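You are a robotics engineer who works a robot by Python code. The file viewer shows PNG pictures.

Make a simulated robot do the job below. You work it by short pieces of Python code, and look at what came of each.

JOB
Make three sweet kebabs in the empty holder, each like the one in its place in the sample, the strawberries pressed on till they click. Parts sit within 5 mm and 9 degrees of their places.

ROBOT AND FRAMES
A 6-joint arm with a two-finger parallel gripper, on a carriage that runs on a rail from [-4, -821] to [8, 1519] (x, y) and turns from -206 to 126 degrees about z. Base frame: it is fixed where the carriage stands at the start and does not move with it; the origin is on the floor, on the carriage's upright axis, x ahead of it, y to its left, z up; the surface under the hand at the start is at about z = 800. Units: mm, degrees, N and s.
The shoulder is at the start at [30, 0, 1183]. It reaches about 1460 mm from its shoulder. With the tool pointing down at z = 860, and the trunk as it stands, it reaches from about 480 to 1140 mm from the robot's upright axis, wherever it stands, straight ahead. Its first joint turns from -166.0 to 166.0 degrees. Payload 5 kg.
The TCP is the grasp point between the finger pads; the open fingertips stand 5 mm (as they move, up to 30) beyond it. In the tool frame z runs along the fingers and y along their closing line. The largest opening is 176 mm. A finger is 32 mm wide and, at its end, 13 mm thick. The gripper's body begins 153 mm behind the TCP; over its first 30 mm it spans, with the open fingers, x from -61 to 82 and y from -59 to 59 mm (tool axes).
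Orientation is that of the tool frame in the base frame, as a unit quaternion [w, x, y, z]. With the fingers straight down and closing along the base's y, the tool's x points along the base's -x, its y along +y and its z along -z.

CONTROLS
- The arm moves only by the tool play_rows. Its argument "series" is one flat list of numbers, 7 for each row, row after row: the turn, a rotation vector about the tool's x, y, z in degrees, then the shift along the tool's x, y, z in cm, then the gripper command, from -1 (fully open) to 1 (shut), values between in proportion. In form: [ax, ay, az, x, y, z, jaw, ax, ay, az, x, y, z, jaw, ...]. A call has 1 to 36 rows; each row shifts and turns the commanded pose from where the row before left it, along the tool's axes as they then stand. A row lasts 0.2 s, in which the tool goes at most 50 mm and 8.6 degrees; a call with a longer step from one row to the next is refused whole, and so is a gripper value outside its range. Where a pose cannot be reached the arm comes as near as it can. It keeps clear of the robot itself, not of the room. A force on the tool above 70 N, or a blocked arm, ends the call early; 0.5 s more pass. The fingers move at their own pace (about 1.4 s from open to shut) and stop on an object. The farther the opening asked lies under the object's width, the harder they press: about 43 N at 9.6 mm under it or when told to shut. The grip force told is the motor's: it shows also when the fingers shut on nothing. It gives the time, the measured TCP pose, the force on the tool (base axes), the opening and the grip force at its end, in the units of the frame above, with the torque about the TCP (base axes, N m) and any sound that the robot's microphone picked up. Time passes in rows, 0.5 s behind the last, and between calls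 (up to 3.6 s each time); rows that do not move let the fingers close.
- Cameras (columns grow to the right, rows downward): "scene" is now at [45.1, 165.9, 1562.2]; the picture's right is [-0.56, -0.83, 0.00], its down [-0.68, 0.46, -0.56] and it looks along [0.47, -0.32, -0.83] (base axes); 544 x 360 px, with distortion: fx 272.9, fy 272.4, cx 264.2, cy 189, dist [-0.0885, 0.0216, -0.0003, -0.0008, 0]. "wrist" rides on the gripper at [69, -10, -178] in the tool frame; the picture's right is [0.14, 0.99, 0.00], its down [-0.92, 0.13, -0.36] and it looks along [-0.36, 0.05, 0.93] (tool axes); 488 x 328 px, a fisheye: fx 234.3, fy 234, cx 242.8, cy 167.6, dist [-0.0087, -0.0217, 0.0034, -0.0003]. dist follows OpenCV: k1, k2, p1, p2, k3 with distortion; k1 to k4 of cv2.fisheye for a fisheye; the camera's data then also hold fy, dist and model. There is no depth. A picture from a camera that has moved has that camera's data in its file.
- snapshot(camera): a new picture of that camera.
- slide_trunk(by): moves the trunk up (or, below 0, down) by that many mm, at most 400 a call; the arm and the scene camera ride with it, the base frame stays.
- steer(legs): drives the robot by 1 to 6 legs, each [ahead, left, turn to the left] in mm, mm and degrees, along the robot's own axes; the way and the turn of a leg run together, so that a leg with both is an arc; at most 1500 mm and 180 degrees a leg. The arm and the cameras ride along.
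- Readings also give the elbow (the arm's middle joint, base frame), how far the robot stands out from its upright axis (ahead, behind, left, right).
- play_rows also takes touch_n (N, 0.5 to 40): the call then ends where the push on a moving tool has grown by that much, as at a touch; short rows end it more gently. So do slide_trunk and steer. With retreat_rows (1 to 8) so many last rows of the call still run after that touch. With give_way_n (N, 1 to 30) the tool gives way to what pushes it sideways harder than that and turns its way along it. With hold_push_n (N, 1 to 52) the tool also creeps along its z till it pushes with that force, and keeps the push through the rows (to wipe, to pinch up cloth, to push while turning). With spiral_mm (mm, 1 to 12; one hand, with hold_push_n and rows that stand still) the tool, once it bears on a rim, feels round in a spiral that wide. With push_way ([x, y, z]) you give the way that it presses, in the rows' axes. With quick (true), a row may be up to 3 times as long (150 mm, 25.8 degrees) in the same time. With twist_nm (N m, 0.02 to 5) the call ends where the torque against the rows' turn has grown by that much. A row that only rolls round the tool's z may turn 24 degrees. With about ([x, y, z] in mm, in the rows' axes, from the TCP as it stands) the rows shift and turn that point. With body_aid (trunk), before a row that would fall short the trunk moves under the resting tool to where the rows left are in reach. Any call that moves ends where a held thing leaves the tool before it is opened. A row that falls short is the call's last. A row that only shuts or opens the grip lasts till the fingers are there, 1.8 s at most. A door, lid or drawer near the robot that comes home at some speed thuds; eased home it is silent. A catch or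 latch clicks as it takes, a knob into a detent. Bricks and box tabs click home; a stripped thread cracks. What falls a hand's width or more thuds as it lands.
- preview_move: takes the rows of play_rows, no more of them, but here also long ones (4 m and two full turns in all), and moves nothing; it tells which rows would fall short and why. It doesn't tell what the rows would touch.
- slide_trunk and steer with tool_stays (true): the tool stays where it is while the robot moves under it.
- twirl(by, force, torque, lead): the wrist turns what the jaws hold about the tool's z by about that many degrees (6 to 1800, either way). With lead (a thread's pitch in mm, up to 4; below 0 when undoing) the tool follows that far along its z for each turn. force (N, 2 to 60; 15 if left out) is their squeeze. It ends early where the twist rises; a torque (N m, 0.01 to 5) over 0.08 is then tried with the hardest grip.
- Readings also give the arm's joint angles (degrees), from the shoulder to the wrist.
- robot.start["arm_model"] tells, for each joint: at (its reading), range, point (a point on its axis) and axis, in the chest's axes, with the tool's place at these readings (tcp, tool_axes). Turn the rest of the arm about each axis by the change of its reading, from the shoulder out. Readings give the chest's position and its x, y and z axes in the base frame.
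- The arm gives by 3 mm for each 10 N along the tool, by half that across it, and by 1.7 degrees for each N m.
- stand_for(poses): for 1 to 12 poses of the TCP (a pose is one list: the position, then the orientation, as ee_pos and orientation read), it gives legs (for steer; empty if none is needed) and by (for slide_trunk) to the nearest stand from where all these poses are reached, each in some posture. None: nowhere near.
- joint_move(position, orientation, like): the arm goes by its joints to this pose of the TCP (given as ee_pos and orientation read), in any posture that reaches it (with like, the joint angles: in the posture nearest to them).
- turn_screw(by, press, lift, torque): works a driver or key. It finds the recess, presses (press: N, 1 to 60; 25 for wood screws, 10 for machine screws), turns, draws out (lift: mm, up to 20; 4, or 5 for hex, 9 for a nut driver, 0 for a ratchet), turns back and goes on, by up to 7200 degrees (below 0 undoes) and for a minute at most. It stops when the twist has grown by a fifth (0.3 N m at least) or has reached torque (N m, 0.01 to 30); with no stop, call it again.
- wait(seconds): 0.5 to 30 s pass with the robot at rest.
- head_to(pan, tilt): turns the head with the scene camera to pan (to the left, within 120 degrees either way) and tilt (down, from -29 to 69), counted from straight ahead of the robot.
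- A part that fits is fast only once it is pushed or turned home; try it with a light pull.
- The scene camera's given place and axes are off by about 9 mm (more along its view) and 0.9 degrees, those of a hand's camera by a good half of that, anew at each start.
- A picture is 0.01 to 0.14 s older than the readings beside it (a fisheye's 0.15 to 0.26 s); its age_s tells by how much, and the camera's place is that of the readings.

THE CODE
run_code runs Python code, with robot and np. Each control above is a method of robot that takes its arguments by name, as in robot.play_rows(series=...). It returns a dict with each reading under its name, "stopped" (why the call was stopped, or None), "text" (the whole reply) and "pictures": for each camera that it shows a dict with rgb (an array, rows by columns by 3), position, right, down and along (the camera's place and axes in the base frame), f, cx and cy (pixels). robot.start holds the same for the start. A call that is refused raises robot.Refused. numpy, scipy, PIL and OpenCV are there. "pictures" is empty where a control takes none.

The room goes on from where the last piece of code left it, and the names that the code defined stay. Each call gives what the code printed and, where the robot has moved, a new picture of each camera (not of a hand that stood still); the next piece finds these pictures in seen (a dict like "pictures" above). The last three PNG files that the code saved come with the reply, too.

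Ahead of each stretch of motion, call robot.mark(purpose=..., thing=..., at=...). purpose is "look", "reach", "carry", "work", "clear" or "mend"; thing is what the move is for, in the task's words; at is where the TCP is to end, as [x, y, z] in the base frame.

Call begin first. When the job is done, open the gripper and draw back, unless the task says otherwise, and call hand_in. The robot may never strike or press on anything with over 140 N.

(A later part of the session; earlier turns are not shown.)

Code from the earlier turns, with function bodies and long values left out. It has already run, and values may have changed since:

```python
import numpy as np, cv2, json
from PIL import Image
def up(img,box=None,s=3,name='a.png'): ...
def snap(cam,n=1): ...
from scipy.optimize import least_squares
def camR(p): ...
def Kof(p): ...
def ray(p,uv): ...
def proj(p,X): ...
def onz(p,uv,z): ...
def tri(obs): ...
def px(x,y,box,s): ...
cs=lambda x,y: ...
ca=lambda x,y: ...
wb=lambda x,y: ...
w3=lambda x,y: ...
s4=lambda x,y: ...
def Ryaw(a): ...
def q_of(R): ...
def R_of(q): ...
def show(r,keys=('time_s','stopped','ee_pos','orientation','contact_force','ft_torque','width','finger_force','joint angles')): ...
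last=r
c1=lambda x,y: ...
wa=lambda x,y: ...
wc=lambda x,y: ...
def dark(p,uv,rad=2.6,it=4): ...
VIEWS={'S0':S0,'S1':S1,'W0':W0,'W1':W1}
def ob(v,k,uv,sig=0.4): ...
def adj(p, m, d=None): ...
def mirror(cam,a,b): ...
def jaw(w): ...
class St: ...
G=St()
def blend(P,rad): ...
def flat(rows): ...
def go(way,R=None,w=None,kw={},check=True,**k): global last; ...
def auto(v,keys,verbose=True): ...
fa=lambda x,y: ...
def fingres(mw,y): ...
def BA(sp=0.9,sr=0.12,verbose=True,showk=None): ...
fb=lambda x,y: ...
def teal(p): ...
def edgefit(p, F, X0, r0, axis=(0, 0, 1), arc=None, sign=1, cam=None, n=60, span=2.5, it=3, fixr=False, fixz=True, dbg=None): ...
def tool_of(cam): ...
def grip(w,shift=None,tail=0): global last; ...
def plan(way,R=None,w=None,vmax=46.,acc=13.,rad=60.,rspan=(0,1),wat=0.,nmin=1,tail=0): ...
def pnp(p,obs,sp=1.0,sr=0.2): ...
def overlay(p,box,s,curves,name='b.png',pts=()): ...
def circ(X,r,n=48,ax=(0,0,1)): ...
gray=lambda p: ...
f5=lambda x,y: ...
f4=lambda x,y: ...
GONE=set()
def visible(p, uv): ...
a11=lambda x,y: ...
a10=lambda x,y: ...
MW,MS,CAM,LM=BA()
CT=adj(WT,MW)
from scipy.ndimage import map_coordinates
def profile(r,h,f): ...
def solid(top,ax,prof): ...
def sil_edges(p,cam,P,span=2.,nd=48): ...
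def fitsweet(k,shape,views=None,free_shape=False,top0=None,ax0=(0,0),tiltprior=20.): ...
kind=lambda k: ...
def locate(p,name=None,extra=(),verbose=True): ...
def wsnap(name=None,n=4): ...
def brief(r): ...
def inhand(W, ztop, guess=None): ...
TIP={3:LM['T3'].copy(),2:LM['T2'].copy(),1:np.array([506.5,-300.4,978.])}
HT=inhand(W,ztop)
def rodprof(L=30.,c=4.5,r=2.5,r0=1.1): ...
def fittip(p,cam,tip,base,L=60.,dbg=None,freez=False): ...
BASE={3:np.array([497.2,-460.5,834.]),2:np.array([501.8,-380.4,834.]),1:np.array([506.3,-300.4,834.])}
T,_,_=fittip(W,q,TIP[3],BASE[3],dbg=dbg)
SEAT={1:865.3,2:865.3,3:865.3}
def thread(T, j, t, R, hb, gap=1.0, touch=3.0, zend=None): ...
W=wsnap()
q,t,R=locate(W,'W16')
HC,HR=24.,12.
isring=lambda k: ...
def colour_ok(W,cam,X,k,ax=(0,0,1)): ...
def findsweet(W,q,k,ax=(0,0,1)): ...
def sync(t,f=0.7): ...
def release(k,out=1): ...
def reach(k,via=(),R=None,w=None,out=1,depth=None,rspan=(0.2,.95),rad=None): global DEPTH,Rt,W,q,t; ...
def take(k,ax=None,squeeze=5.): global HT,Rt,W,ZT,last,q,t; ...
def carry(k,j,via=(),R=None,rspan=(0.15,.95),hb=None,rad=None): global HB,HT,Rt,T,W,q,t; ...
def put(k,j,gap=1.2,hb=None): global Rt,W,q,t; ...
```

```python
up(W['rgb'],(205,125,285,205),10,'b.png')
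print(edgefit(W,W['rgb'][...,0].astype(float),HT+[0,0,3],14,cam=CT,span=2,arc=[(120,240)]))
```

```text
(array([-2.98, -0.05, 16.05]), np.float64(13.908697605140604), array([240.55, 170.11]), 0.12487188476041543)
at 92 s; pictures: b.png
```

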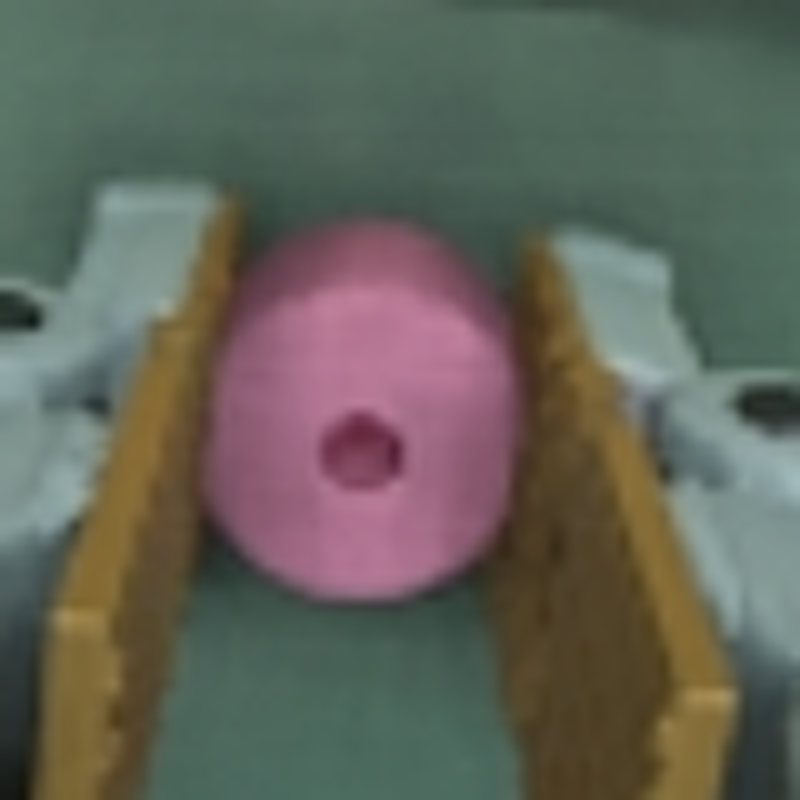

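```python
G.w=20.5
carry('pink3',3,via=[[580,-400,1043]])
```

```text
time_s: 95.0 | ee_pos: [513.9, -459.6, 1035.6] | contact_force: [-0.2, 0.1, -0.6] | mean force: [0.04, -0.15, 0.1] | ft_torque: [0.05, -0.02, 0.03] | width: 25.9 | finger_force: 19.3
  rows 13 cmd [ 514.33 -460.22 1034.55] meas-cmd [-0.43  0.62  1.05] rot [ 0.    0.11 -0.11]
  pnp n 9 err 0.04 true [ 512.98 -458.25 1034.15] true-cmd [-1.35  1.97 -0.4 ] rot [ 0.09  0.16 -0.2 ]
  in hand [-1.24  0.18 13.05] [-1.58 -0.12 13.05] r 3.56 e 0.14
  tip [ 499.83 -459.46  977.5 ] moved [1.92 0.88 0.  ] bias -0.22 e 0.22
at 95 s; pictures: scene, wrist, b.png
```

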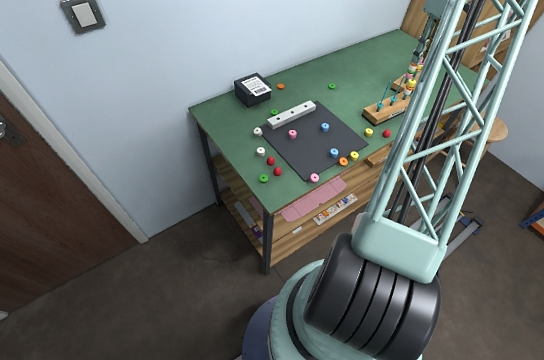

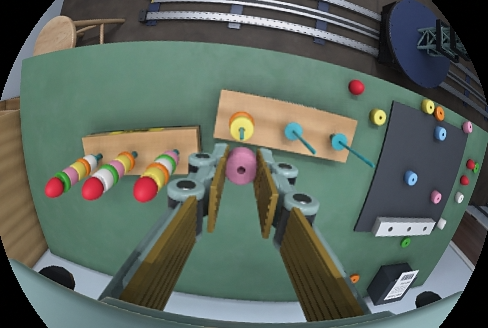

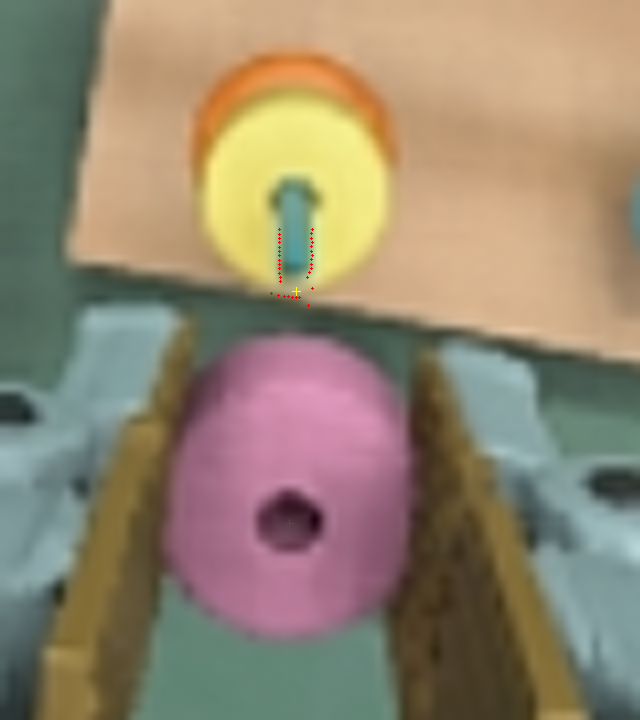

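```python
def sil_edges(p,cam,P,span=2.,nd=48,F=None):
    uv=proj(cam,P)
    hull=cv2.convexHull(uv.astype(np.float32))[:,0].astype(float); c=hull.mean(0)
    H=np.r_[hull,hull[:1]]; s=np.r_[0,np.cumsum(np.linalg.norm(np.diff(H,axis=0),axis=1))]
    at=lambda u:np.c_[np.interp(u%s[-1],s,H[:,0]),np.interp(u%s[-1],s,H[:,1])]
    u=np.linspace(0,s[-1],nd,endpoint=False); B=at(u); T=at(u+.7)-at(u-.7); T/=np.linalg.norm(T,axis=1)[:,None]
    N=np.c_[T[:,1],-T[:,0]]; N*=np.sign(((B-c)*N).sum(1))[:,None]
    ss=np.arange(-span,span+.01,.1); Q=B[:,None]+ss[None,:,None]*N[:,None]
    x0,y0=np.maximum(uv.min(0).astype(int)-8,0); x1,y1=uv.max(0).astype(int)+9
    I=(p['rgb'].astype(float) if F is None else F[...,None])[y0:y1,x0:x1]
    sm=lambda Q:np.stack([map_coordinates(I[...,j],[Q[...,1]-y0,Q[...,0]-x0],order=3,mode='nearest') for j in range(I.shape[2])],-1)
    d=sm(Q-.6*N[:,None])-sm(Q+.6*N[:,None]); g=np.linalg.norm(d,axis=-1) if F is None else d[...,0]; j=g.argmax(1)
    wt=np.clip(g.max(1)/np.median(g.max(1)),0,1)*((j>0)&(j<len(ss)-1))
    return B+ss[j][:,None]*N,N,wt
def fittip(p,cam,tip,base,L=60.,dbg=None):
    tip=np.array(tip,float); a=p['rgb'].astype(float); F=0.35*a[...,2]-a[...,0]
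    bg=np.median(a[tuple(np.round(proj(cam,tip)[::-1]+[4,0]).astype(int))][None],0)
    if bg[1]>bg[0]+15: F=a[...,2]-0.5*a[...,0]
    for it in range(3):
        ax=tip-base; P=solid(tip,ax,rodprof(L)); ut=proj(cam,tip); ub=proj(cam,tip-ax/np.linalg.norm(ax)*L)
        E,N,wt=sil_edges(p,cam,P,span=2.4 if it==0 else 1.3,nd=60,F=F)
        dr=(ut-ub)/np.linalg.norm(ut-ub); wt=wt*(N@dr>-0.15)*((E-ub)@dr>0.25*np.linalg.norm(ut-ub))
        def f(x):
            T=tip+[x[0],x[1],0]; uv=proj(cam,solid(T,T-base,rodprof(L))); return np.r_[wt*((uv@N.T).max(0)+x[2]-(E*N).sum(1)),x[2]*2]
        s=least_squares(f,[0,0,0],loss='soft_l1',f_scale=.3); tip=tip+[s.x[0],s.x[1],0]
    if dbg is not None: dbg.append((E[wt>0.2],(255,0,0)))
    return tip,s.x[2],np.sqrt(np.mean(s.fun**2))
print(fittip(VIEWS['W15'],CAM['W15'],TIP[3],BASE[3]))
dbg=[]; T,b_,e=fittip(W,q,TIP[3],BASE[3],dbg=dbg,L=48); print(T,b_,e)
overlay(W,(225,115,260,150),18,dbg,pts=[(proj(q,T),(255,255,0))])
```

```text
(array([ 497.58, -459.71,  977.5 ]), np.float64(-0.1337977266897019), np.float64(0.07550025188741458))
[ 496.58 -459.92  977.5 ] -0.23748920553782216 0.11074041052948015
at 95 s; pictures: b.png
```

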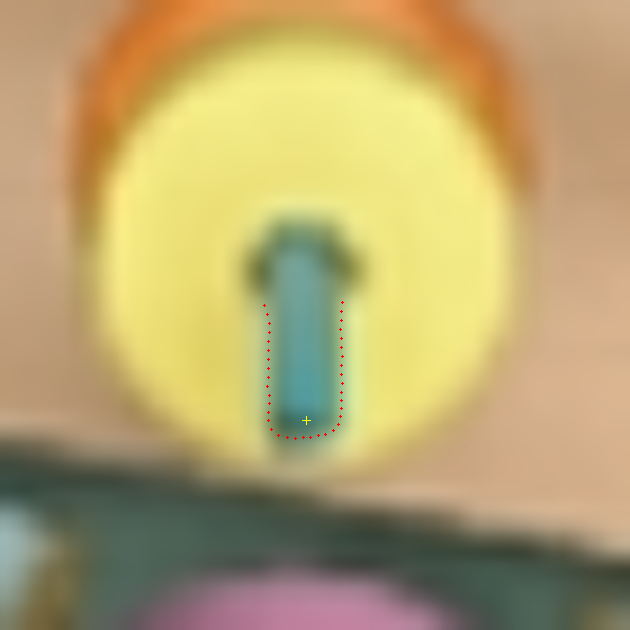

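```python
def take(k,ax=None,squeeze=7.):
    global W,q,t,Rt,ZT,HT,last
    axs=-G.R[:,2] if ax is None else np.array(ax,float)
    X=findsweet(W,q,k,axs); G.p=t.copy()
    tgt=X-G.R[:,2]*(30.2-DEPTH); rows,p,R,w=plan([tgt],vmax=12,acc=6)
    w=(31. if isring(k) else 29.)-squeeze
    rows=np.r_[rows,[[0]*6+[jaw(G.w)]],[[0]*6+[jaw(w)]]*2]
    last=robot.play_rows(series=flat(rows)); brief(last); G.p=p; G.w=w
    if last['stopped']: raise Exception('stopped')
    GONE.add(k); W=wsnap(); q,t,Rt=locate(W); sync(t)
    ZT=(Rt.T@(X-t))[2]; HT=inhand(W,ZT)
    if not (24.5<last['width']<34.5 and last['finger_force']>6): raise Exception('grip odd')
put('pink3',3)
release('pink3'); reach('gr1',depth=8.); take('gr1'); carry('gr1',3,via=[[600,-440,1040]])
```

```text
shift [-17.89  -1.6 ] end [ 495.21 -459.96  964.06]
time_s: 99.1 | ee_pos: [495.6, -462.2, 965.3] | contact_force: [-0.3, -0.7, 0.8] | ft_torque: [-0.05, 0.0, 0.03] | width: 25.9 | finger_force: 19.4
  rows 18 cmd [ 495.21 -459.96  964.06] meas-cmd [ 0.39 -2.24  1.24] rot [-0.11  0.11 -0.11]
  pnp n 7 err 0.04 true [ 495.72 -460.77  964.94] true-cmd [ 0.51 -0.81  0.88] rot [-0.12  0.28 -0.13]
  bottom at 927.9, seat 925.8
time_s: 99.9 | ee_pos: [495.7, -462.5, 965.1] | contact_force: [-0.2, 0.0, -0.3] | mean force: [-0.1, 0.05, -0.21] | ft_torque: [0.0, 0.0, -0.01] | width: 44.5 | finger_force: 0.0
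time_s: 102.7 | ee_pos: [762.5, -291.6, 854.3] | contact_force: [0.1, 0.2, 0.5] | ft_torque: [0.0, 0.03, -0.01] | width: 44.5 | finger_force: 0.0
  rows 13 cmd [ 762.32 -289.44  853.36] meas-cmd [ 0.18 -2.16  0.94] rot [-0.11  0.34 -0.23]
  pnp n 3 err 0.04 true [ 762.38 -290.19  853.06] true-cmd [ 0.06 -0.75 -0.3 ] rot [-0.08  0.43 -0.19]
  found gr1 [ 762.39 -288.72  807.16] moved [0.06 0.72 0.  ] r 3.48 e 0.19 True [ 62.  148.5  60.5]
time_s: 104.6 | ee_pos: [764.3, -291.1, 831.2] | contact_force: [-0.5, 0.5, 0.4] | mean force: [-0.12, -0.09, -0.2] | ft_torque: [0.0, 0.0, 0.0] | width: 33.9 | finger_force: 39.6
  pnp n 2 err 0.06 true [ 762.4  -291.21  829.2 ] true-cmd [ 0.02 -2.49 -0.16] rot [-0.2   0.39 -0.22]
  in hand [-0.23 -0.23 22.03] [-0.52 -0.28 22.03] r 3.52 e 0.15
time_s: 107.7 | ee_pos: [518.4, -457.5, 1032.8] | contact_force: [-0.6, -0.7, -0.2] | mean force: [-0.27, 0.23, -0.09] | ft_torque: [0.0, 0.0, 0.01] | width: 33.9 | finger_force: 39.1
  rows 15 cmd [ 517.39 -460.05 1031.53] meas-cmd [1.01 2.55 1.27] rot [ 0.    0.23 -0.23]
  pnp n 9 err 0.05 true [ 518.64 -456.74 1031.21] true-cmd [ 1.25  3.31 -0.32] rot [ 0.04  0.18 -0.17]
  in hand [-1.36  0.08 22.03] [-0.16 -0.32 22.03] r 3.71 e 0.08
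  tip [ 497.58 -459.74  977.5 ] moved [-0.33  0.59  0.  ] bias -0.02 e 0.08
at 108 s; pictures: scene, wrist, a.png, b.png
```

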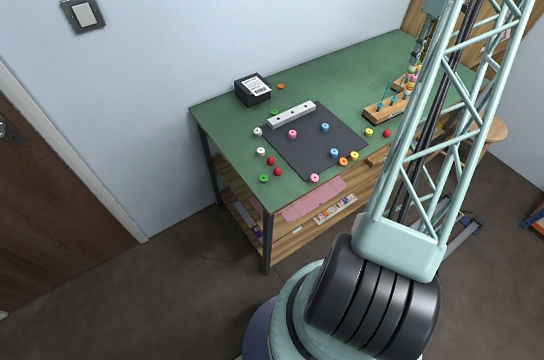

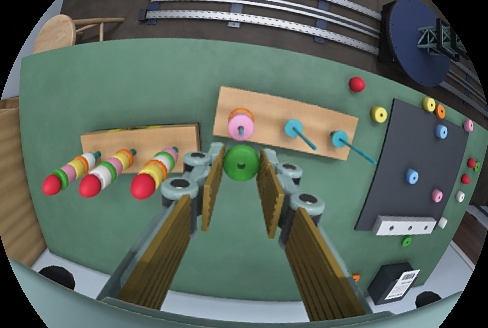

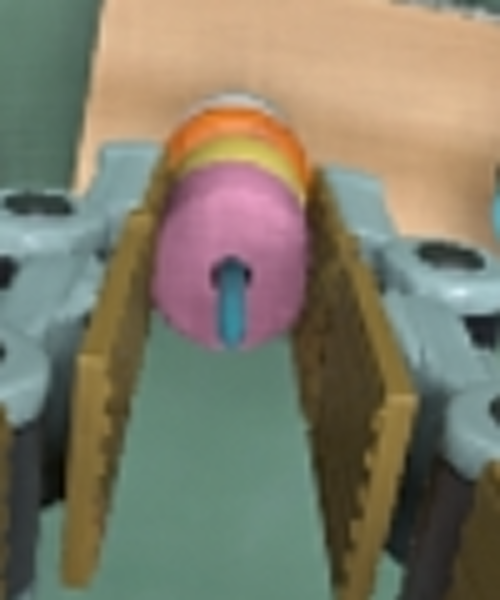

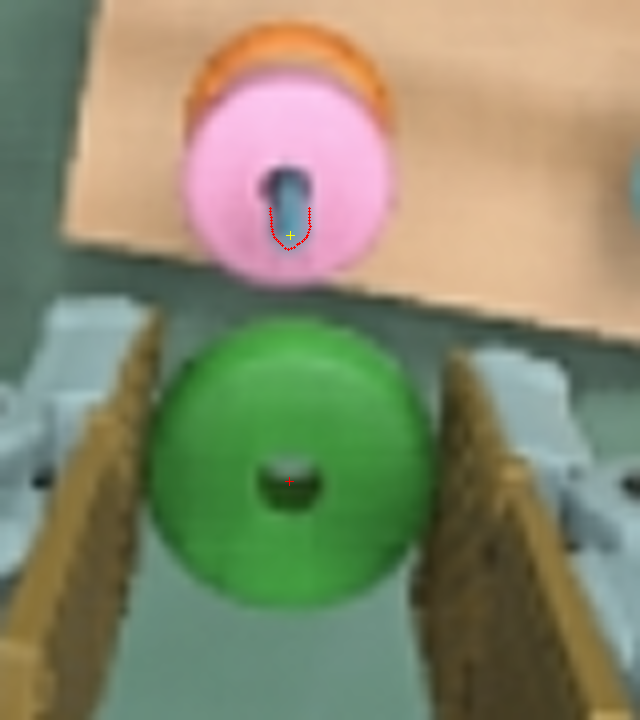

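```python
HB[:2]=[-0.4,-0.3]
put('gr1',3)
# meanwhile: shape of the strawberry from the stored views
def red(p):
    a=p['rgb'].astype(float); return a[...,0]-a[...,1]
ims=[]
for v in ('W13','W14','W16','W5'):
    u=proj(CAM[v],LM['s3']).astype(int); ims.append(cv2.resize(VIEWS[v]['rgb'][u[1]-22:u[1]+22,u[0]-22:u[0]+22],None,fx=7,fy=7,interpolation=cv2.INTER_CUBIC))
Image.fromarray(np.hstack(ims)).save('b.png')
```

```text
shift [-21.36  -2.73] end [ 497.25 -459.54  985.03]
time_s: 110.7 | ee_pos: [497.4, -460.1, 985.8] | contact_force: [0.2, -0.2, -0.2] | ft_torque: [-0.03, -0.03, 0.03] | width: 33.9 | finger_force: 39.9
  rows 14 cmd [ 497.25 -459.54  985.03] meas-cmd [ 0.15 -0.56  0.77] rot [ 0.    0.23 -0.23]
  pnp n 8 err 0.06 true [ 495.71 -459.95  984.56] true-cmd [-1.54 -0.41 -0.47] rot [ 0.2   0.32 -0.19]
  bottom at 950.5, seat 949.8
at 111 s; pictures: scene, wrist, a.png, b.png
```

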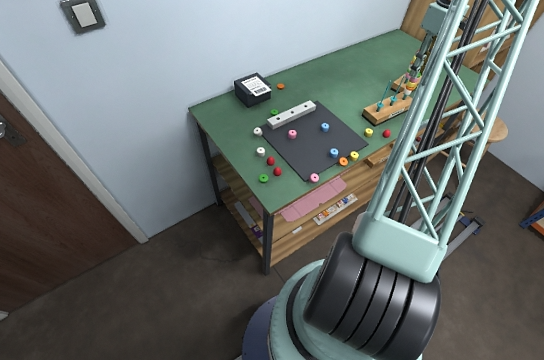

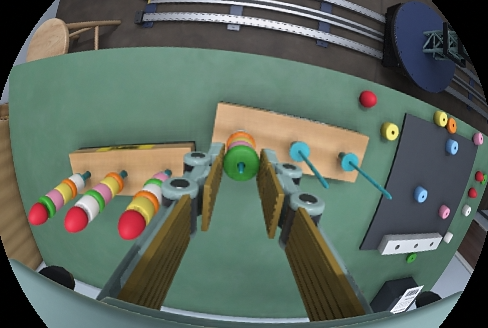

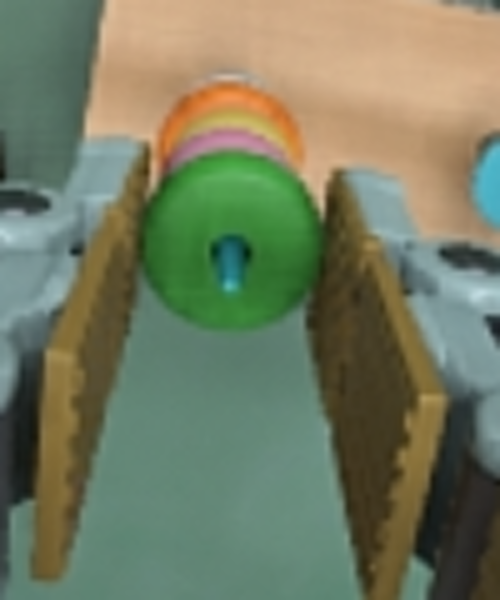

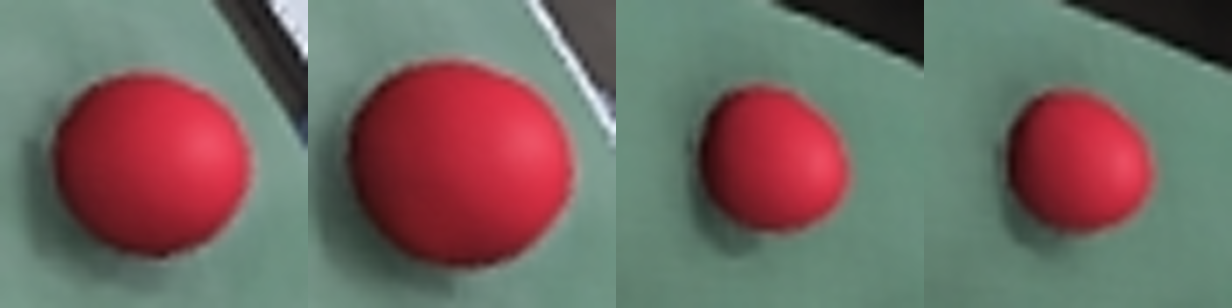

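```python
def egg(a,up_,lo,n=2.,m=2.,cut=None):
    u=np.linspace(0,1,14); ang=u*np.pi/2
    U=np.c_[a*np.cos(ang)**(2/m),up_*np.sin(ang)**(2/n)]; U[-1,0]=0
    z=-np.linspace(0,min(lo*.99,cut or lo*.8),7)[1:]; L=np.c_[a*np.sqrt(1-(z/lo)**2),z]
    return np.r_[U,L]
sets={'s3':(LM['s3']+[0,0,0],['W1','W4','W5','W7','W8','W10','W11','W13','W14','W15','W16']),
'sa':(np.array([570.8,-565.4,975.]),['W0','W4','W5','W7','W8','W15']),'sb':(np.array([582.4,-644.9,975.]),['W0','W4','W7','W15']),
's1':(LM['s1'].copy(),['W2','W3','W6','W9']),'s2':(LM['s2'].copy(),['W2','W3','W6','W9'])}
x=np.r_[13.5,20,14,2,1.7,np.concatenate([sets[k][0] for k in sets])]
for it in range(4):
    E={(k,v):sil_edges(VIEWS[v],CAM[v],solid(x[5+3*i:8+3*i],[0,0,1],egg(*x[:5])),span=4 if it==0 else 2,F=red(VIEWS[v])) for i,k in enumerate(sets) for v in sets[k][1]}
    def f(x):
        o=[[(x[2]-14)/4,(x[3]-2)/.5,(x[4]-1.7)/.5]]
        for i,k in enumerate(sets):
            P=solid(x[5+3*i:8+3*i],[0,0,1],egg(*x[:5]))
            for v in sets[k][1]:
                e,N,wt=E[(k,v)]; o.append(wt*((proj(CAM[v],P)@N.T).max(0)-(e*N).sum(1))/.4)
        return np.concatenate(o)
    s=least_squares(f,x,loss='soft_l1'); x=s.x
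print(x[:5],x[5:].reshape(-1,3),np.sqrt(np.mean(s.fun**2))*.4); EGG=x[:5].copy(); SW=dict(zip(sets,x[5:].reshape(-1,3)))
print(egg(*EGG).T)
```

```text
code48:4: RuntimeWarning: divide by zero encountered in power
  U=np.c_[a*np.cos(ang)**(2/m),up_*np.sin(ang)**(2/n)]; U[-1,0]=0
code31:10: RuntimeWarning: invalid value encountered in multiply
  return (np.array(top)+prof[:,0,None,None]*ring[None]+prof[:,1,None,None]*ax).reshape(-1,3)
[14.36 25.7   8.98  1.94  1.58] [[ 408.43 -258.79  802.39]
 [ 570.25 -565.29  973.91]
 [ 582.21 -644.55  974.18]
 [ 548.15  207.28  802.37]
 [ 496.33  215.24  802.46]] 0.22604470357956227
[[14.36 14.23 13.83 13.19 12.31 11.23  9.96  8.55  7.03  5.46  3.88  2.36  0.99  0.   14.23 13.84 13.16 12.14 10.7   8.61]
 [ 0.    2.9   5.88  8.83 11.66 14.34 16.83 19.06 21.02 22.67 23.98 24.93 25.5  25.7  -1.2  -2.4  -3.59 -4.79 -5.99 -7.19]]
at 111 s; pictures: none, as the robot has not moved
```

```python
EP=egg(*EGG)
for k in('s1','s2','s3'): LM[k+'w']=SW[k].copy()
def fitegg(W,cam,X,ax=(0,0,1),tilt=False,dbg=None):
    x=np.r_[X[0],X[1],0,0]; ax=np.array(ax,float)
    mk=lambda x:solid([x[0],x[1],X[2]],ax+([x[2],x[3],0] if tilt else 0),EP)
    for it in range(3):
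        E,N,wt=sil_edges(W,cam,mk(x),span=4 if it==0 else 1.5,F=red(W))
        s=least_squares(lambda x:np.r_[wt*((proj(cam,mk(x))@N.T).max(0)+x[4]-(E*N).sum(1)),x[2:4]*2,x[4]],np.r_[x[:4],0],loss='soft_l1',f_scale=.3,x_scale=[1,1,.05,.05,1]); x=s.x
    if dbg is not None: dbg.append((E,(0,255,0)))
    print('  egg',x[:2],'tilt',np.degrees(x[2:4]),'bias %.2f rms %.2f'%(x[4],np.sqrt(np.mean(s.fun**2))))
    return np.array([x[0],x[1],X[2]]),x[4],np.sqrt(np.mean(s.fun**2))
def reach_s(k,via=(),R=None,out=1,w=None):
    global W,q,t,Rt,XS
    R=Ryaw(0) if R is None else R; X=LM[k+'w']; tgt=X+[0,0,30.2-3.6]; hov=X+[0,0,30.2+25.7+14]
    robot.mark(purpose='reach',thing='strawberry',at=tgt.tolist())
    e=G.R@np.array([-55.*out,0,0]); e[2]=5
    go([G.p+e]+[np.array(v,float) for v in via]+[hov+[0,0,35],hov],R=R,w=w,wat=.4,rad=[25]+[50]*len(via)+[45],rspan=(.2,.95),tail=2)
    W=wsnap(); q,t,Rt=locate(W); dbg=[]; XS,b_,e=fitegg(W,q,X,dbg=dbg); print('  moved',XS-X)
    overlay(W,(195,105,295,205),6,dbg)
    if np.linalg.norm(XS-X)>4 or abs(b_)>1 or e>.6: raise Exception('strawberry not where expected')
def take_s(k):
    global W,q,t,Rt,ZT,HT,last
    G.p=t.copy(); tgt=XS+[0,0,30.2-3.6]; rows,p,R,w=plan([tgt],vmax=12,acc=6)
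    rows=np.r_[rows,[[0]*6+[jaw(G.w)]],[[0]*6+[1.]]*2]
    last=robot.play_rows(series=flat(rows)); brief(last); G.p=p; G.w=0.
    if last['stopped']: raise Exception('stopped')
    W=wsnap(); q,t,Rt=locate(W); sync(t); X=Rt.T@(XS-t); print('  expected in hand',X)
    dbg=[]; HT,_,_=fitegg(W,CT,X,ax=(0,0,-1),dbg=dbg); fitegg(W,CT,X,ax=(0,0,-1),tilt=True)
    overlay(W,(205,125,285,205),8,dbg)
robot.mark(purpose='clear',thing='green ring',at=[442,-460,990]); grip(46.)
reach_s('s3',out=-1,w=42.)
```

```text
time_s: 111.5 | ee_pos: [497.4, -460.0, 985.9] | contact_force: [-0.2, 0.5, 0.6] | mean force: [0.29, -0.37, 0.08] | ft_torque: [-0.02, -0.04, 0.03] | width: 45.7 | finger_force: 0.1
time_s: 114.1 | ee_pos: [410.9, -260.6, 874.9] | contact_force: [-0.1, -0.8, -0.1] | mean force: [0.17, -0.29, -0.17] | ft_torque: [0.01, 0.02, -0.02] | width: 41.5 | finger_force: 0.1
  rows 12 cmd [ 408.43 -258.79  872.29] meas-cmd [ 2.47 -1.81  2.61] rot [ 0.    0.11 -0.23]
  pnp n 3 err 0.04 true [ 408.7  -259.29  873.6 ] true-cmd [ 0.27 -0.5   1.31] rot [-0.1   0.24 -0.07]
  egg [ 409.06 -259.1 ] tilt [0. 0.] bias -0.04 rms 0.11
  moved [ 0.63 -0.31  0.  ]
at 114 s; pictures: scene, wrist, b.png
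```

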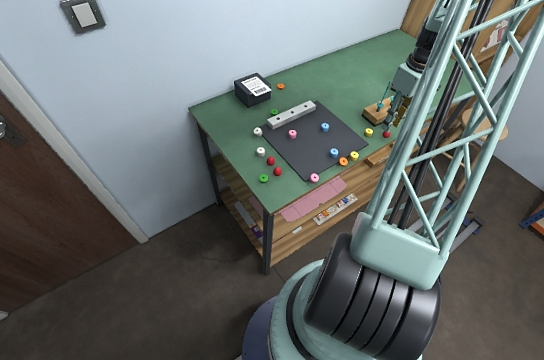

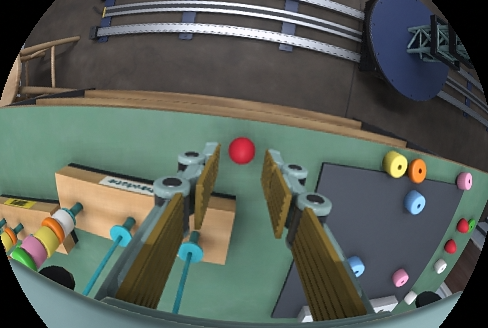

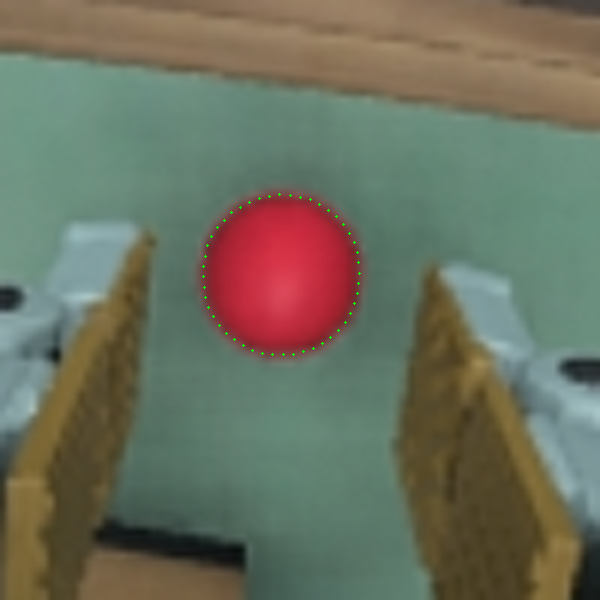

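```python
up(W['rgb'],(0,140,240,300),5,'a.png')
take_s('s3')
```

```text
time_s: 116.4 | ee_pos: [409.0, -260.2, 829.7] | contact_force: [0.3, 0.1, -1.0] | mean force: [-0.38, 0.18, 0.17] | ft_torque: [-0.01, 0.02, -0.01] | width: 28.7 | finger_force: 42.6
  pnp n 3 err 0.03 true [ 407.96 -258.39  827.86] true-cmd [-1.1   0.72 -1.13] rot [ 0.1   0.26 -0.14]
  expected in hand [-1.21 -0.76 25.46]
  egg [-1.06 -0.19] tilt [0. 0.] bias -0.05 rms 0.15
  egg [-0.67 -0.11] tilt [-4.25 -1.41] bias -0.23 rms 0.13
at 116 s; pictures: scene, wrist, a.png, b.png
```

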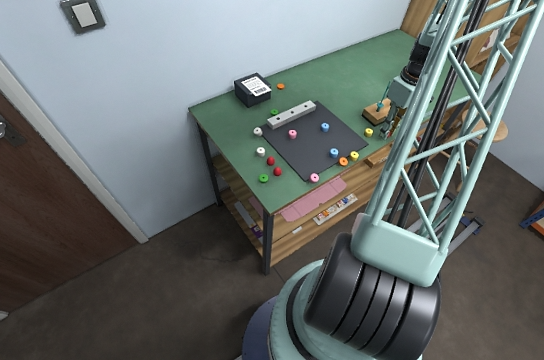

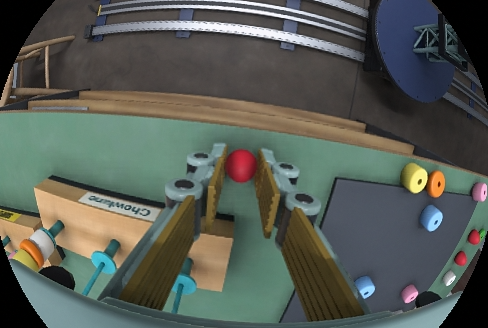

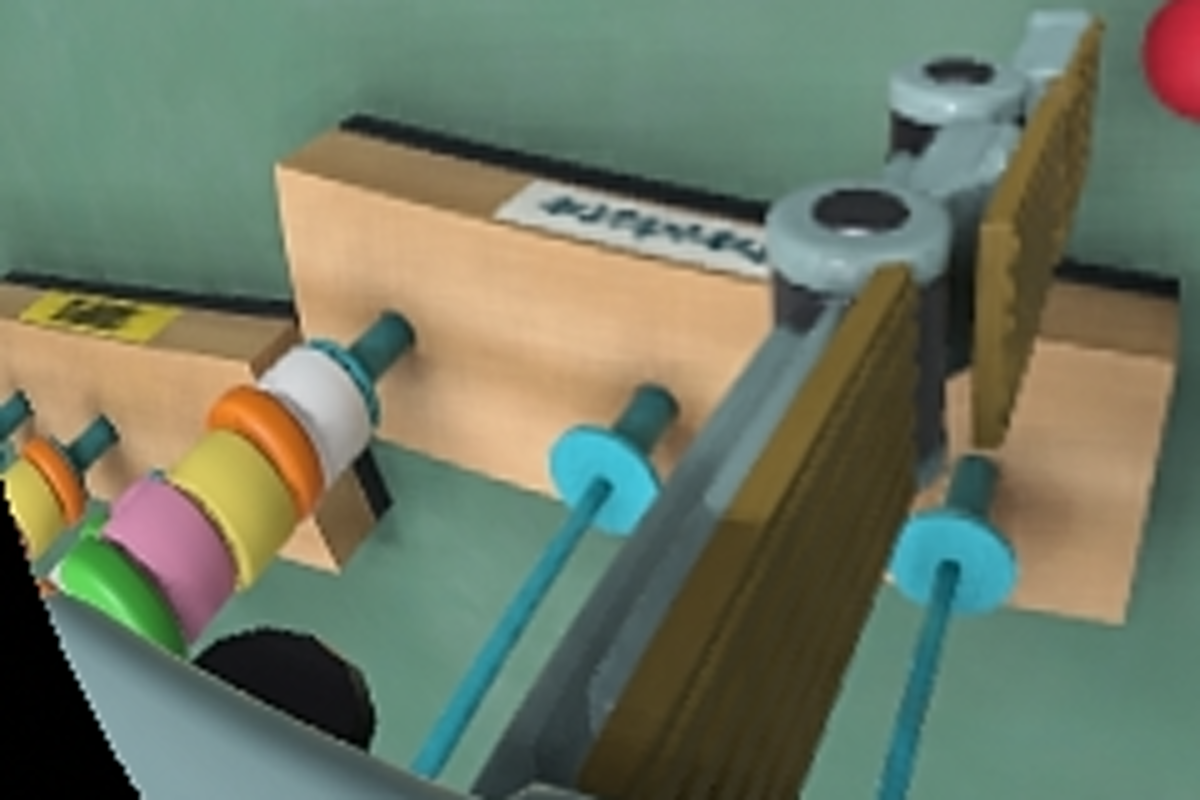

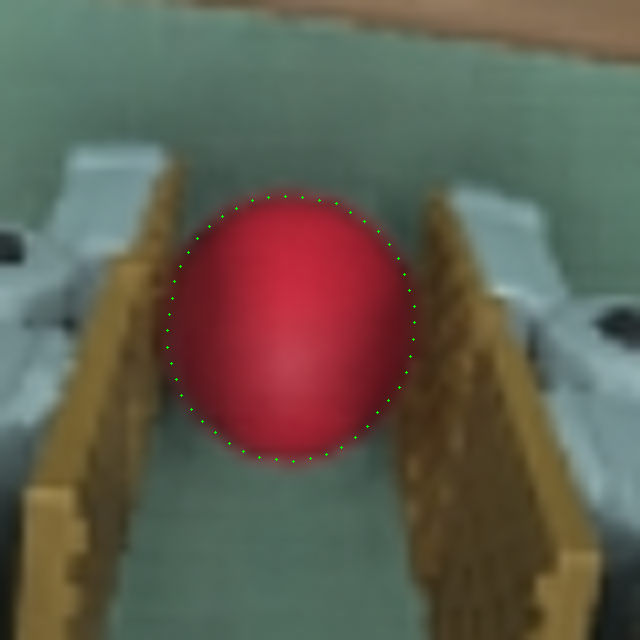

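```python
def carry_s(j,via=(),R=None,rad=None):
    global W,q,t,Rt,HT,T,HB
    R=Ryaw(0) if R is None else R; hb0=HT+[0,0,7.4]
    camdir=R[:,0].copy(); hov=TIP[j]+[0,0,20.]-camdir*16-R@hb0
    robot.mark(purpose='carry',thing='strawberry',at=(TIP[j]-R@hb0).tolist())
    go([G.p+[0,0,70]]+[np.array(v,float) for v in via]+[hov],R=R,rad=rad or [45]+[60]*len(via),rspan=(.15,.95),tail=2)
    W=wsnap(); q,t,Rt=locate(W); dbg=[]; HT,_,_=fitegg(W,CT,HT,ax=(0,0,-1),dbg=dbg); fitegg(W,CT,HT,ax=(0,0,-1),tilt=True); HB=HT+[0,0,7.4]
    T,b_,e=fittip(W,q,TIP[j],BASE[j],dbg=dbg,L=14); print('  tip',T,'moved',T-TIP[j],'bias %.2f e %.2f'%(b_,e))
    overlay(W,(210,110,280,190),11,dbg,pts=[(proj(q,T),(255,255,0))])
carry_s(3,via=[[425,-380,1040]])
```

```text
time_s: 119.3 | ee_pos: [512.3, -460.2, 1029.8] | contact_force: [-0.9, -0.2, 0.3] | mean force: [0.36, -0.62, -0.38] | ft_torque: [-0.01, 0.0, -0.01] | width: 28.7 | finger_force: 42.0
  rows 14 cmd [ 512.85 -460.14 1030.36] meas-cmd [-0.55 -0.06 -0.56] rot [ 0.    0.11 -0.23]
  pnp n 9 err 0.04 true [ 511.84 -459.95 1030.  ] true-cmd [-1.01  0.19 -0.36] rot [ 0.22  0.38 -0.16]
  egg [-0.99 -0.19] tilt [0. 0.] bias -0.09 rms 0.18
  egg [-0.44 -0.14] tilt [-5.59 -0.76] bias -0.33 rms 0.16
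  tip [ 497.92 -459.05  977.5 ] moved [0.01 1.28 0.  ] bias -0.66 e 0.19
at 119 s; pictures: scene, wrist, b.png
```

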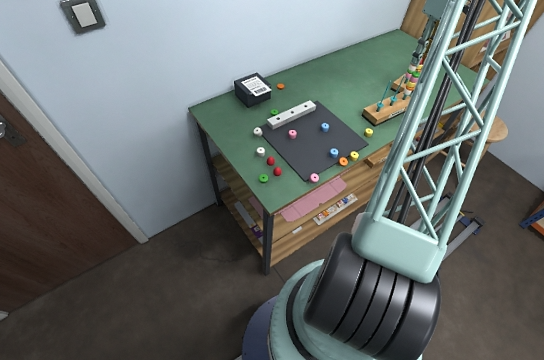

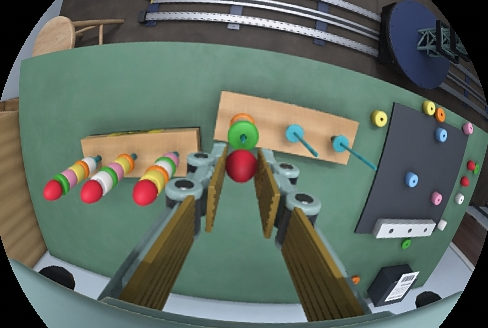

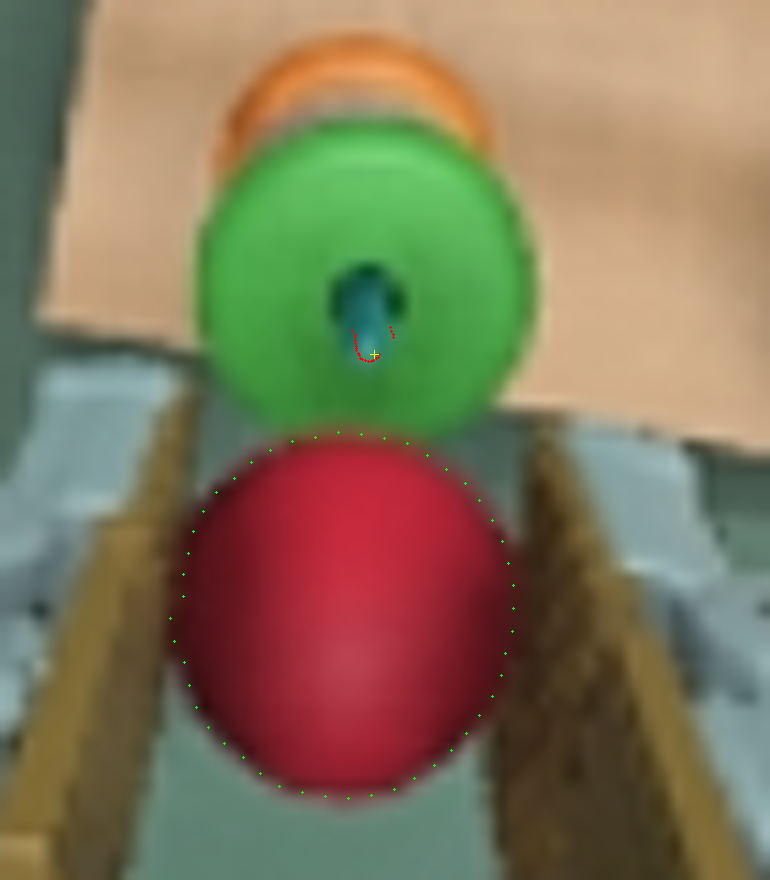

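```python
T1=onz(q,px(369,348,(210,110),11),977.5); T2=onz(q,px(367,297,(210,110),11),961.5); print(T1,T2)
T=T1.copy(); T[:2]=0.7*T1[:2]+0.3*T2[:2]
def seat_s(j):
    global W,q,t,Rt
    cur=t+Rt@HB; G.p=t.copy(); d=T-cur; zoff=t[2]-cur[2]
    a=G.p+[d[0],d[1],0]; a[2]=T[2]+1.1+zoff+7; zs=974.05+HT[2]; e=np.array([a[0],a[1],zs-2]); print('  shift',d[:2],'seat z',zs)
    robot.mark(purpose='carry',thing='strawberry',at=[a[0],a[1],zs])
    r=go([a,e],rad=3,vmax=3,acc=3,kw=dict(touch_n=4),tail=1); 
    W=wsnap(); q,t,Rt=locate(W); print('  above seat by',t[2]-zs); G.p=t.copy()
    dbg=[]; fitegg(W,CT,HT,ax=(0,0,-1),dbg=dbg); overlay(W,(205,115,285,205),8,dbg)
seat_s(3)
```

```text
[ 497.46 -459.61  977.5 ] [ 496.37 -459.79  961.5 ]
  shift [-15.48   0.35] seat z 999.5130887311146
time_s: 123.0 | ee_pos: [498.7, -461.8, 1000.5] | contact_force: [0.5, -0.3, -1.8] | ft_torque: [-0.03, 0.02, -0.01] | width: 28.7 | finger_force: 42.6 | heard: snap | stopped in row 16: the force on the tool changed by as much as was asked; the commanded pose now lies on the row's line, as far along as the tool got
  rows 16 cmd [ 498.7 -461.8 1000.5] meas-cmd [0. 0. 0.] rot [ 0.    0.11 -0.11]
  pnp n 9 err 0.12 true [ 497.4  -459.65  999.88] true-cmd [-1.3   2.15 -0.62] rot [-0.    0.3  -0.17]
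  above seat by 0.3688392243856242
  egg [-1.04 -0.15] tilt [0. 0.] bias -0.07 rms 0.16
at 123 s; pictures: scene, wrist, b.png
```

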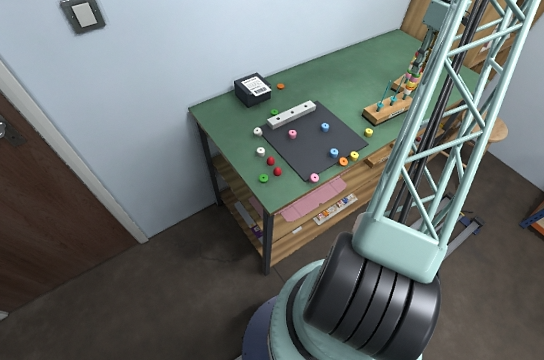

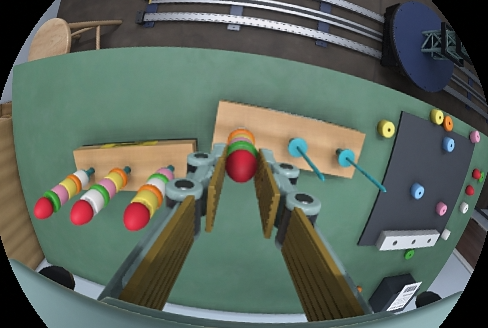

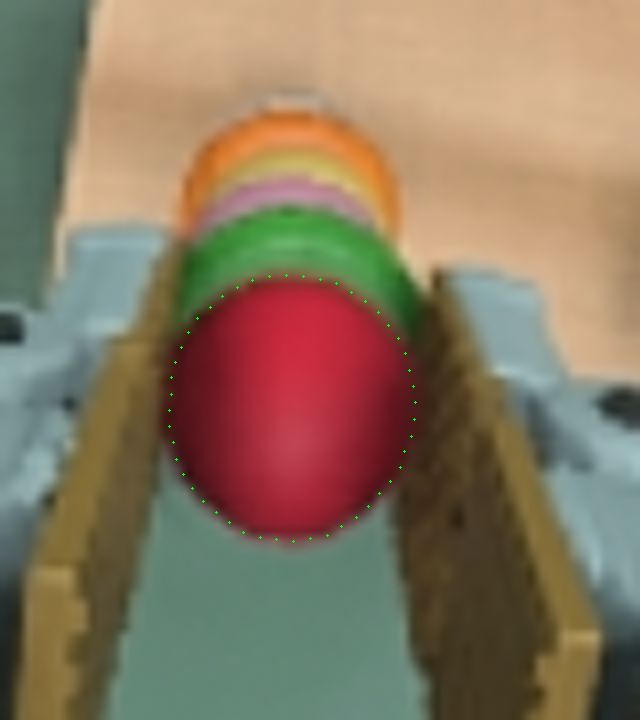

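```python
def pull(j):
    global W,q,t,Rt,Wseat
    Wseat=W; robot.mark(purpose='work',thing='strawberry',at=(G.p+[0,0,6]).tolist())
    go([G.p+[0,0,6]],vmax=3,acc=6,tail=3)
    W=wsnap(); q,t,Rt=locate(W)
    A=[cv2.resize(w['rgb'][120:190,215:270],None,fx=9,fy=9,interpolation=cv2.INTER_CUBIC) for w in (Wseat,W)]
    Image.fromarray(np.hstack(A)).save('b.png')
pull(3)
```

```text
time_s: 124.0 | ee_pos: [498.5, -461.7, 1007.2] | contact_force: [-0.3, 0.1, 0.0] | mean force: [-0.13, 0.04, -0.49] | ft_torque: [0.04, 0.05, -0.01] | width: 28.7 | finger_force: 42.1
  rows 5 cmd [ 497.4  -459.65 1005.88] meas-cmd [ 1.1  -2.05  1.32] rot [ 0.    0.11 -0.11]
  pnp n 9 err 0.11 true [ 497.54 -459.83 1006.1 ] true-cmd [ 0.14 -0.18  0.21] rot [ 0.    0.3  -0.17]
at 124 s; pictures: scene, wrist, b.png
```

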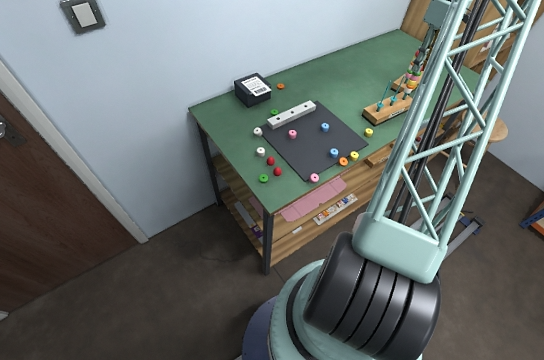

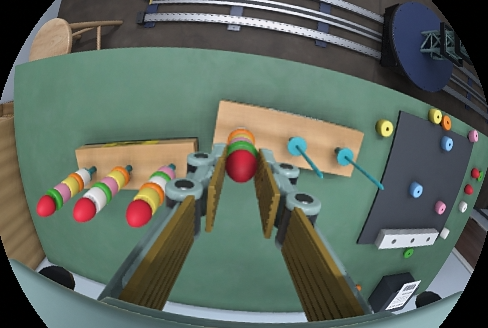

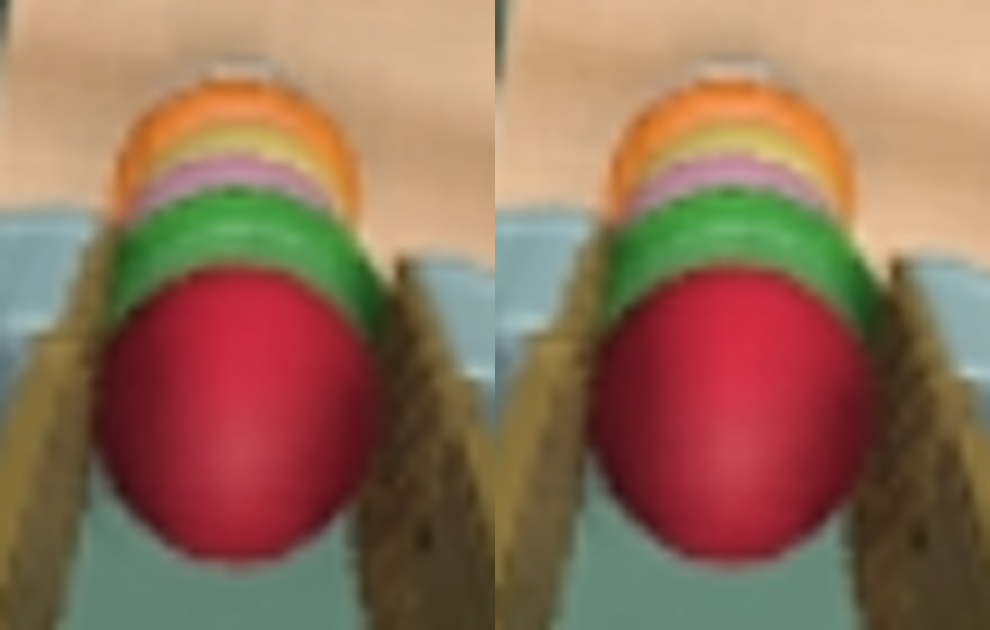

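```python
def setback():
    robot.mark(purpose='carry',thing='kebab',at=(G.p-[0,0,6.3]).tolist())
    p=G.p-[0,0,6.3]; r=go([p],vmax=3,acc=6,kw=dict(touch_n=4)); G.p=p
setback()
release('s3'); reach('or1',depth=8.5,via=[]); take('or1'); carry('or1',2,via=[[600,-350,1040]])
```

```text
time_s: 125.0 | ee_pos: [498.4, -462.5, 1000.8] | contact_force: [0.0, -0.6, 0.4] | ft_torque: [0.03, 0.06, 0.01] | width: 28.7 | finger_force: 42.5
  rows 3 cmd [ 497.4  -459.65  999.58] meas-cmd [ 1.   -2.85  1.22] rot [ 0.11  0.11 -0.11]
time_s: 125.8 | ee_pos: [498.4, -462.6, 1000.8] | contact_force: [0.1, -0.7, 0.4] | mean force: [0.47, 0.38, 0.26] | ft_torque: [-0.02, -0.01, 0.01] | width: 43.5 | finger_force: 0.1
time_s: 129.7 | ee_pos: [892.6, -90.4, 854.4] | contact_force: [0.1, 0.5, -0.6] | ft_torque: [-0.03, -0.03, 0.03] | width: 43.5 | finger_force: 0.1
  rows 18 cmd [890.06 -88.37 852.88] meas-cmd [ 2.54 -2.03  1.52] rot [ 0.    0.23 -0.23]
  pnp n 1 err 0.04 true [891.64 -90.01 854.48] true-cmd [ 1.58 -1.65  1.59] rot [-0.14  0.22 -0.1 ]
  found or1 [891.8  -88.61 806.68] moved [ 1.75 -0.25  0.  ] r 3.38 e 0.20 True [196.  104.5  38.5]
time_s: 132.2 | ee_pos: [892.2, -88.8, 828.9] | contact_force: [-0.1, -0.3, 2.2] | mean force: [-0.37, 0.23, 3.31] | ft_torque: [-0.01, 0.01, 0.0] | width: 32.6 | finger_force: 30.9
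  pnp n 1 err 0.01 true [891.31 -88.4  828.03] true-cmd [-0.5   0.21 -0.35] rot [-0.11 -0.14 -0.06]
  in hand [ 0.58 -0.24 21.35] [ 0.13 -0.25 21.35] r 3.55 e 0.12
time_s: 135.9 | ee_pos: [521.5, -380.2, 1030.1] | contact_force: [-0.5, -0.6, -0.5] | mean force: [-0.49, -0.42, 0.16] | ft_torque: [-0.01, -0.02, 0.01] | width: 32.6 | finger_force: 30.8
  rows 18 cmd [ 522.25 -379.54 1031.05] meas-cmd [-0.75 -0.66 -0.95] rot [ 0.    0.23 -0.11]
  pnp n 12 err 0.13 true [ 521.81 -377.79 1030.61] true-cmd [-0.44  1.75 -0.43] rot [ 0.01  0.25 -0.11]
  in hand [-0.62  0.35 21.35] [ 0.3  -0.25 21.35] r 3.60 e 0.18
  tip [ 502.51 -379.89  977.7 ] moved [ 0.39 -0.1   0.  ] bias -0.20 e 0.13
at 136 s; pictures: scene, wrist, b.png
```

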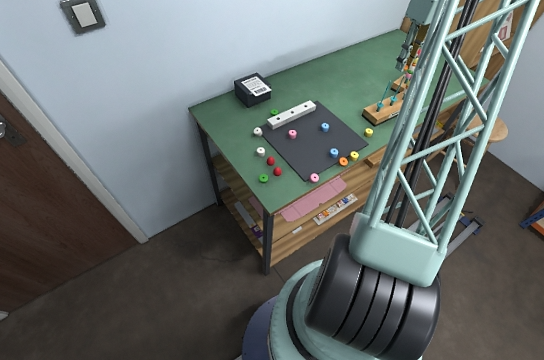

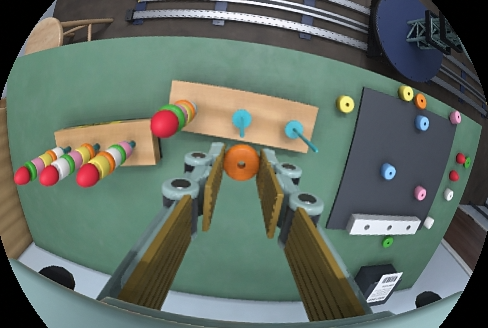

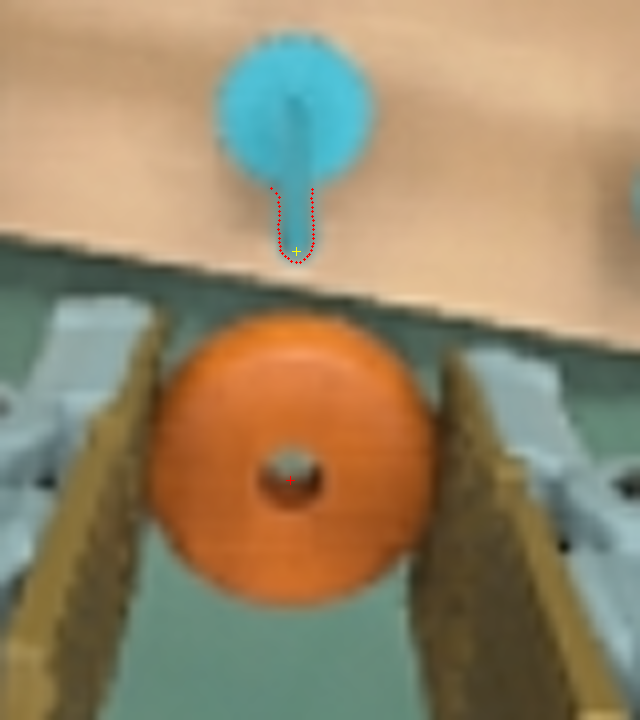

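```python
HB[:2]=[0.15,-0.25]
put('or1',2)
release('or1',out=-1); reach('yel3',R=Ryaw(60),out=-1,depth=13.,rspan=(.3,.95))
up(W['rgb'],(170,90,320,210),6,'b.png'); findsweet(W,q,'yel3')
```

```text
shift [-19.    -1.85] end [ 502.53 -379.84  899.85]
time_s: 142.6 | ee_pos: [503.3, -381.9, 900.9] | contact_force: [0.0, -0.2, -1.1] | ft_torque: [0.02, 0.02, -0.02] | width: 32.6 | finger_force: 30.6 | stopped in row 31: the force on the tool changed by as much as was asked; the commanded pose now lies on the row's line, as far along as the tool got
  rows 31 cmd [ 503.3 -381.9  900.9] meas-cmd [0. 0. 0.] rot [ 0.11  0.23 -0.11]
  pnp n 6 err 0.05 true [ 501.19 -381.11  900.24] true-cmd [-2.11  0.79 -0.66] rot [ 0.03  0.31 -0.14]
  bottom at 866.9, seat 865.3
time_s: 143.1 | ee_pos: [503.2, -381.9, 900.8] | contact_force: [0.5, -0.2, -0.8] | mean force: [0.01, -0.13, -0.15] | ft_torque: [-0.01, -0.03, 0.0] | width: 43.8 | finger_force: 0.1
time_s: 146.5 | ee_pos: [397.9, -62.5, 867.4] | contact_force: [-0.1, 0.6, 0.0] | ft_torque: [0.04, 0.05, 0.0] | width: 43.8 | finger_force: 0.2
  rows 15 cmd [396.55 -60.76 865.15] meas-cmd [ 1.35 -1.74  2.25] rot [ 0.08  0.31 -0.41]
  pnp n 4 err 0.05 true [396.76 -61.31 866.14] true-cmd [ 0.21 -0.55  0.99] rot [ 0.06  0.63 -0.25]
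  found yel3 [396.62 -60.64 818.95] moved [0.07 0.12 0.  ] r 3.32 e 0.20 True [198.  183.5  88. ]
at 147 s; pictures: scene, wrist, a.png, b.png
```

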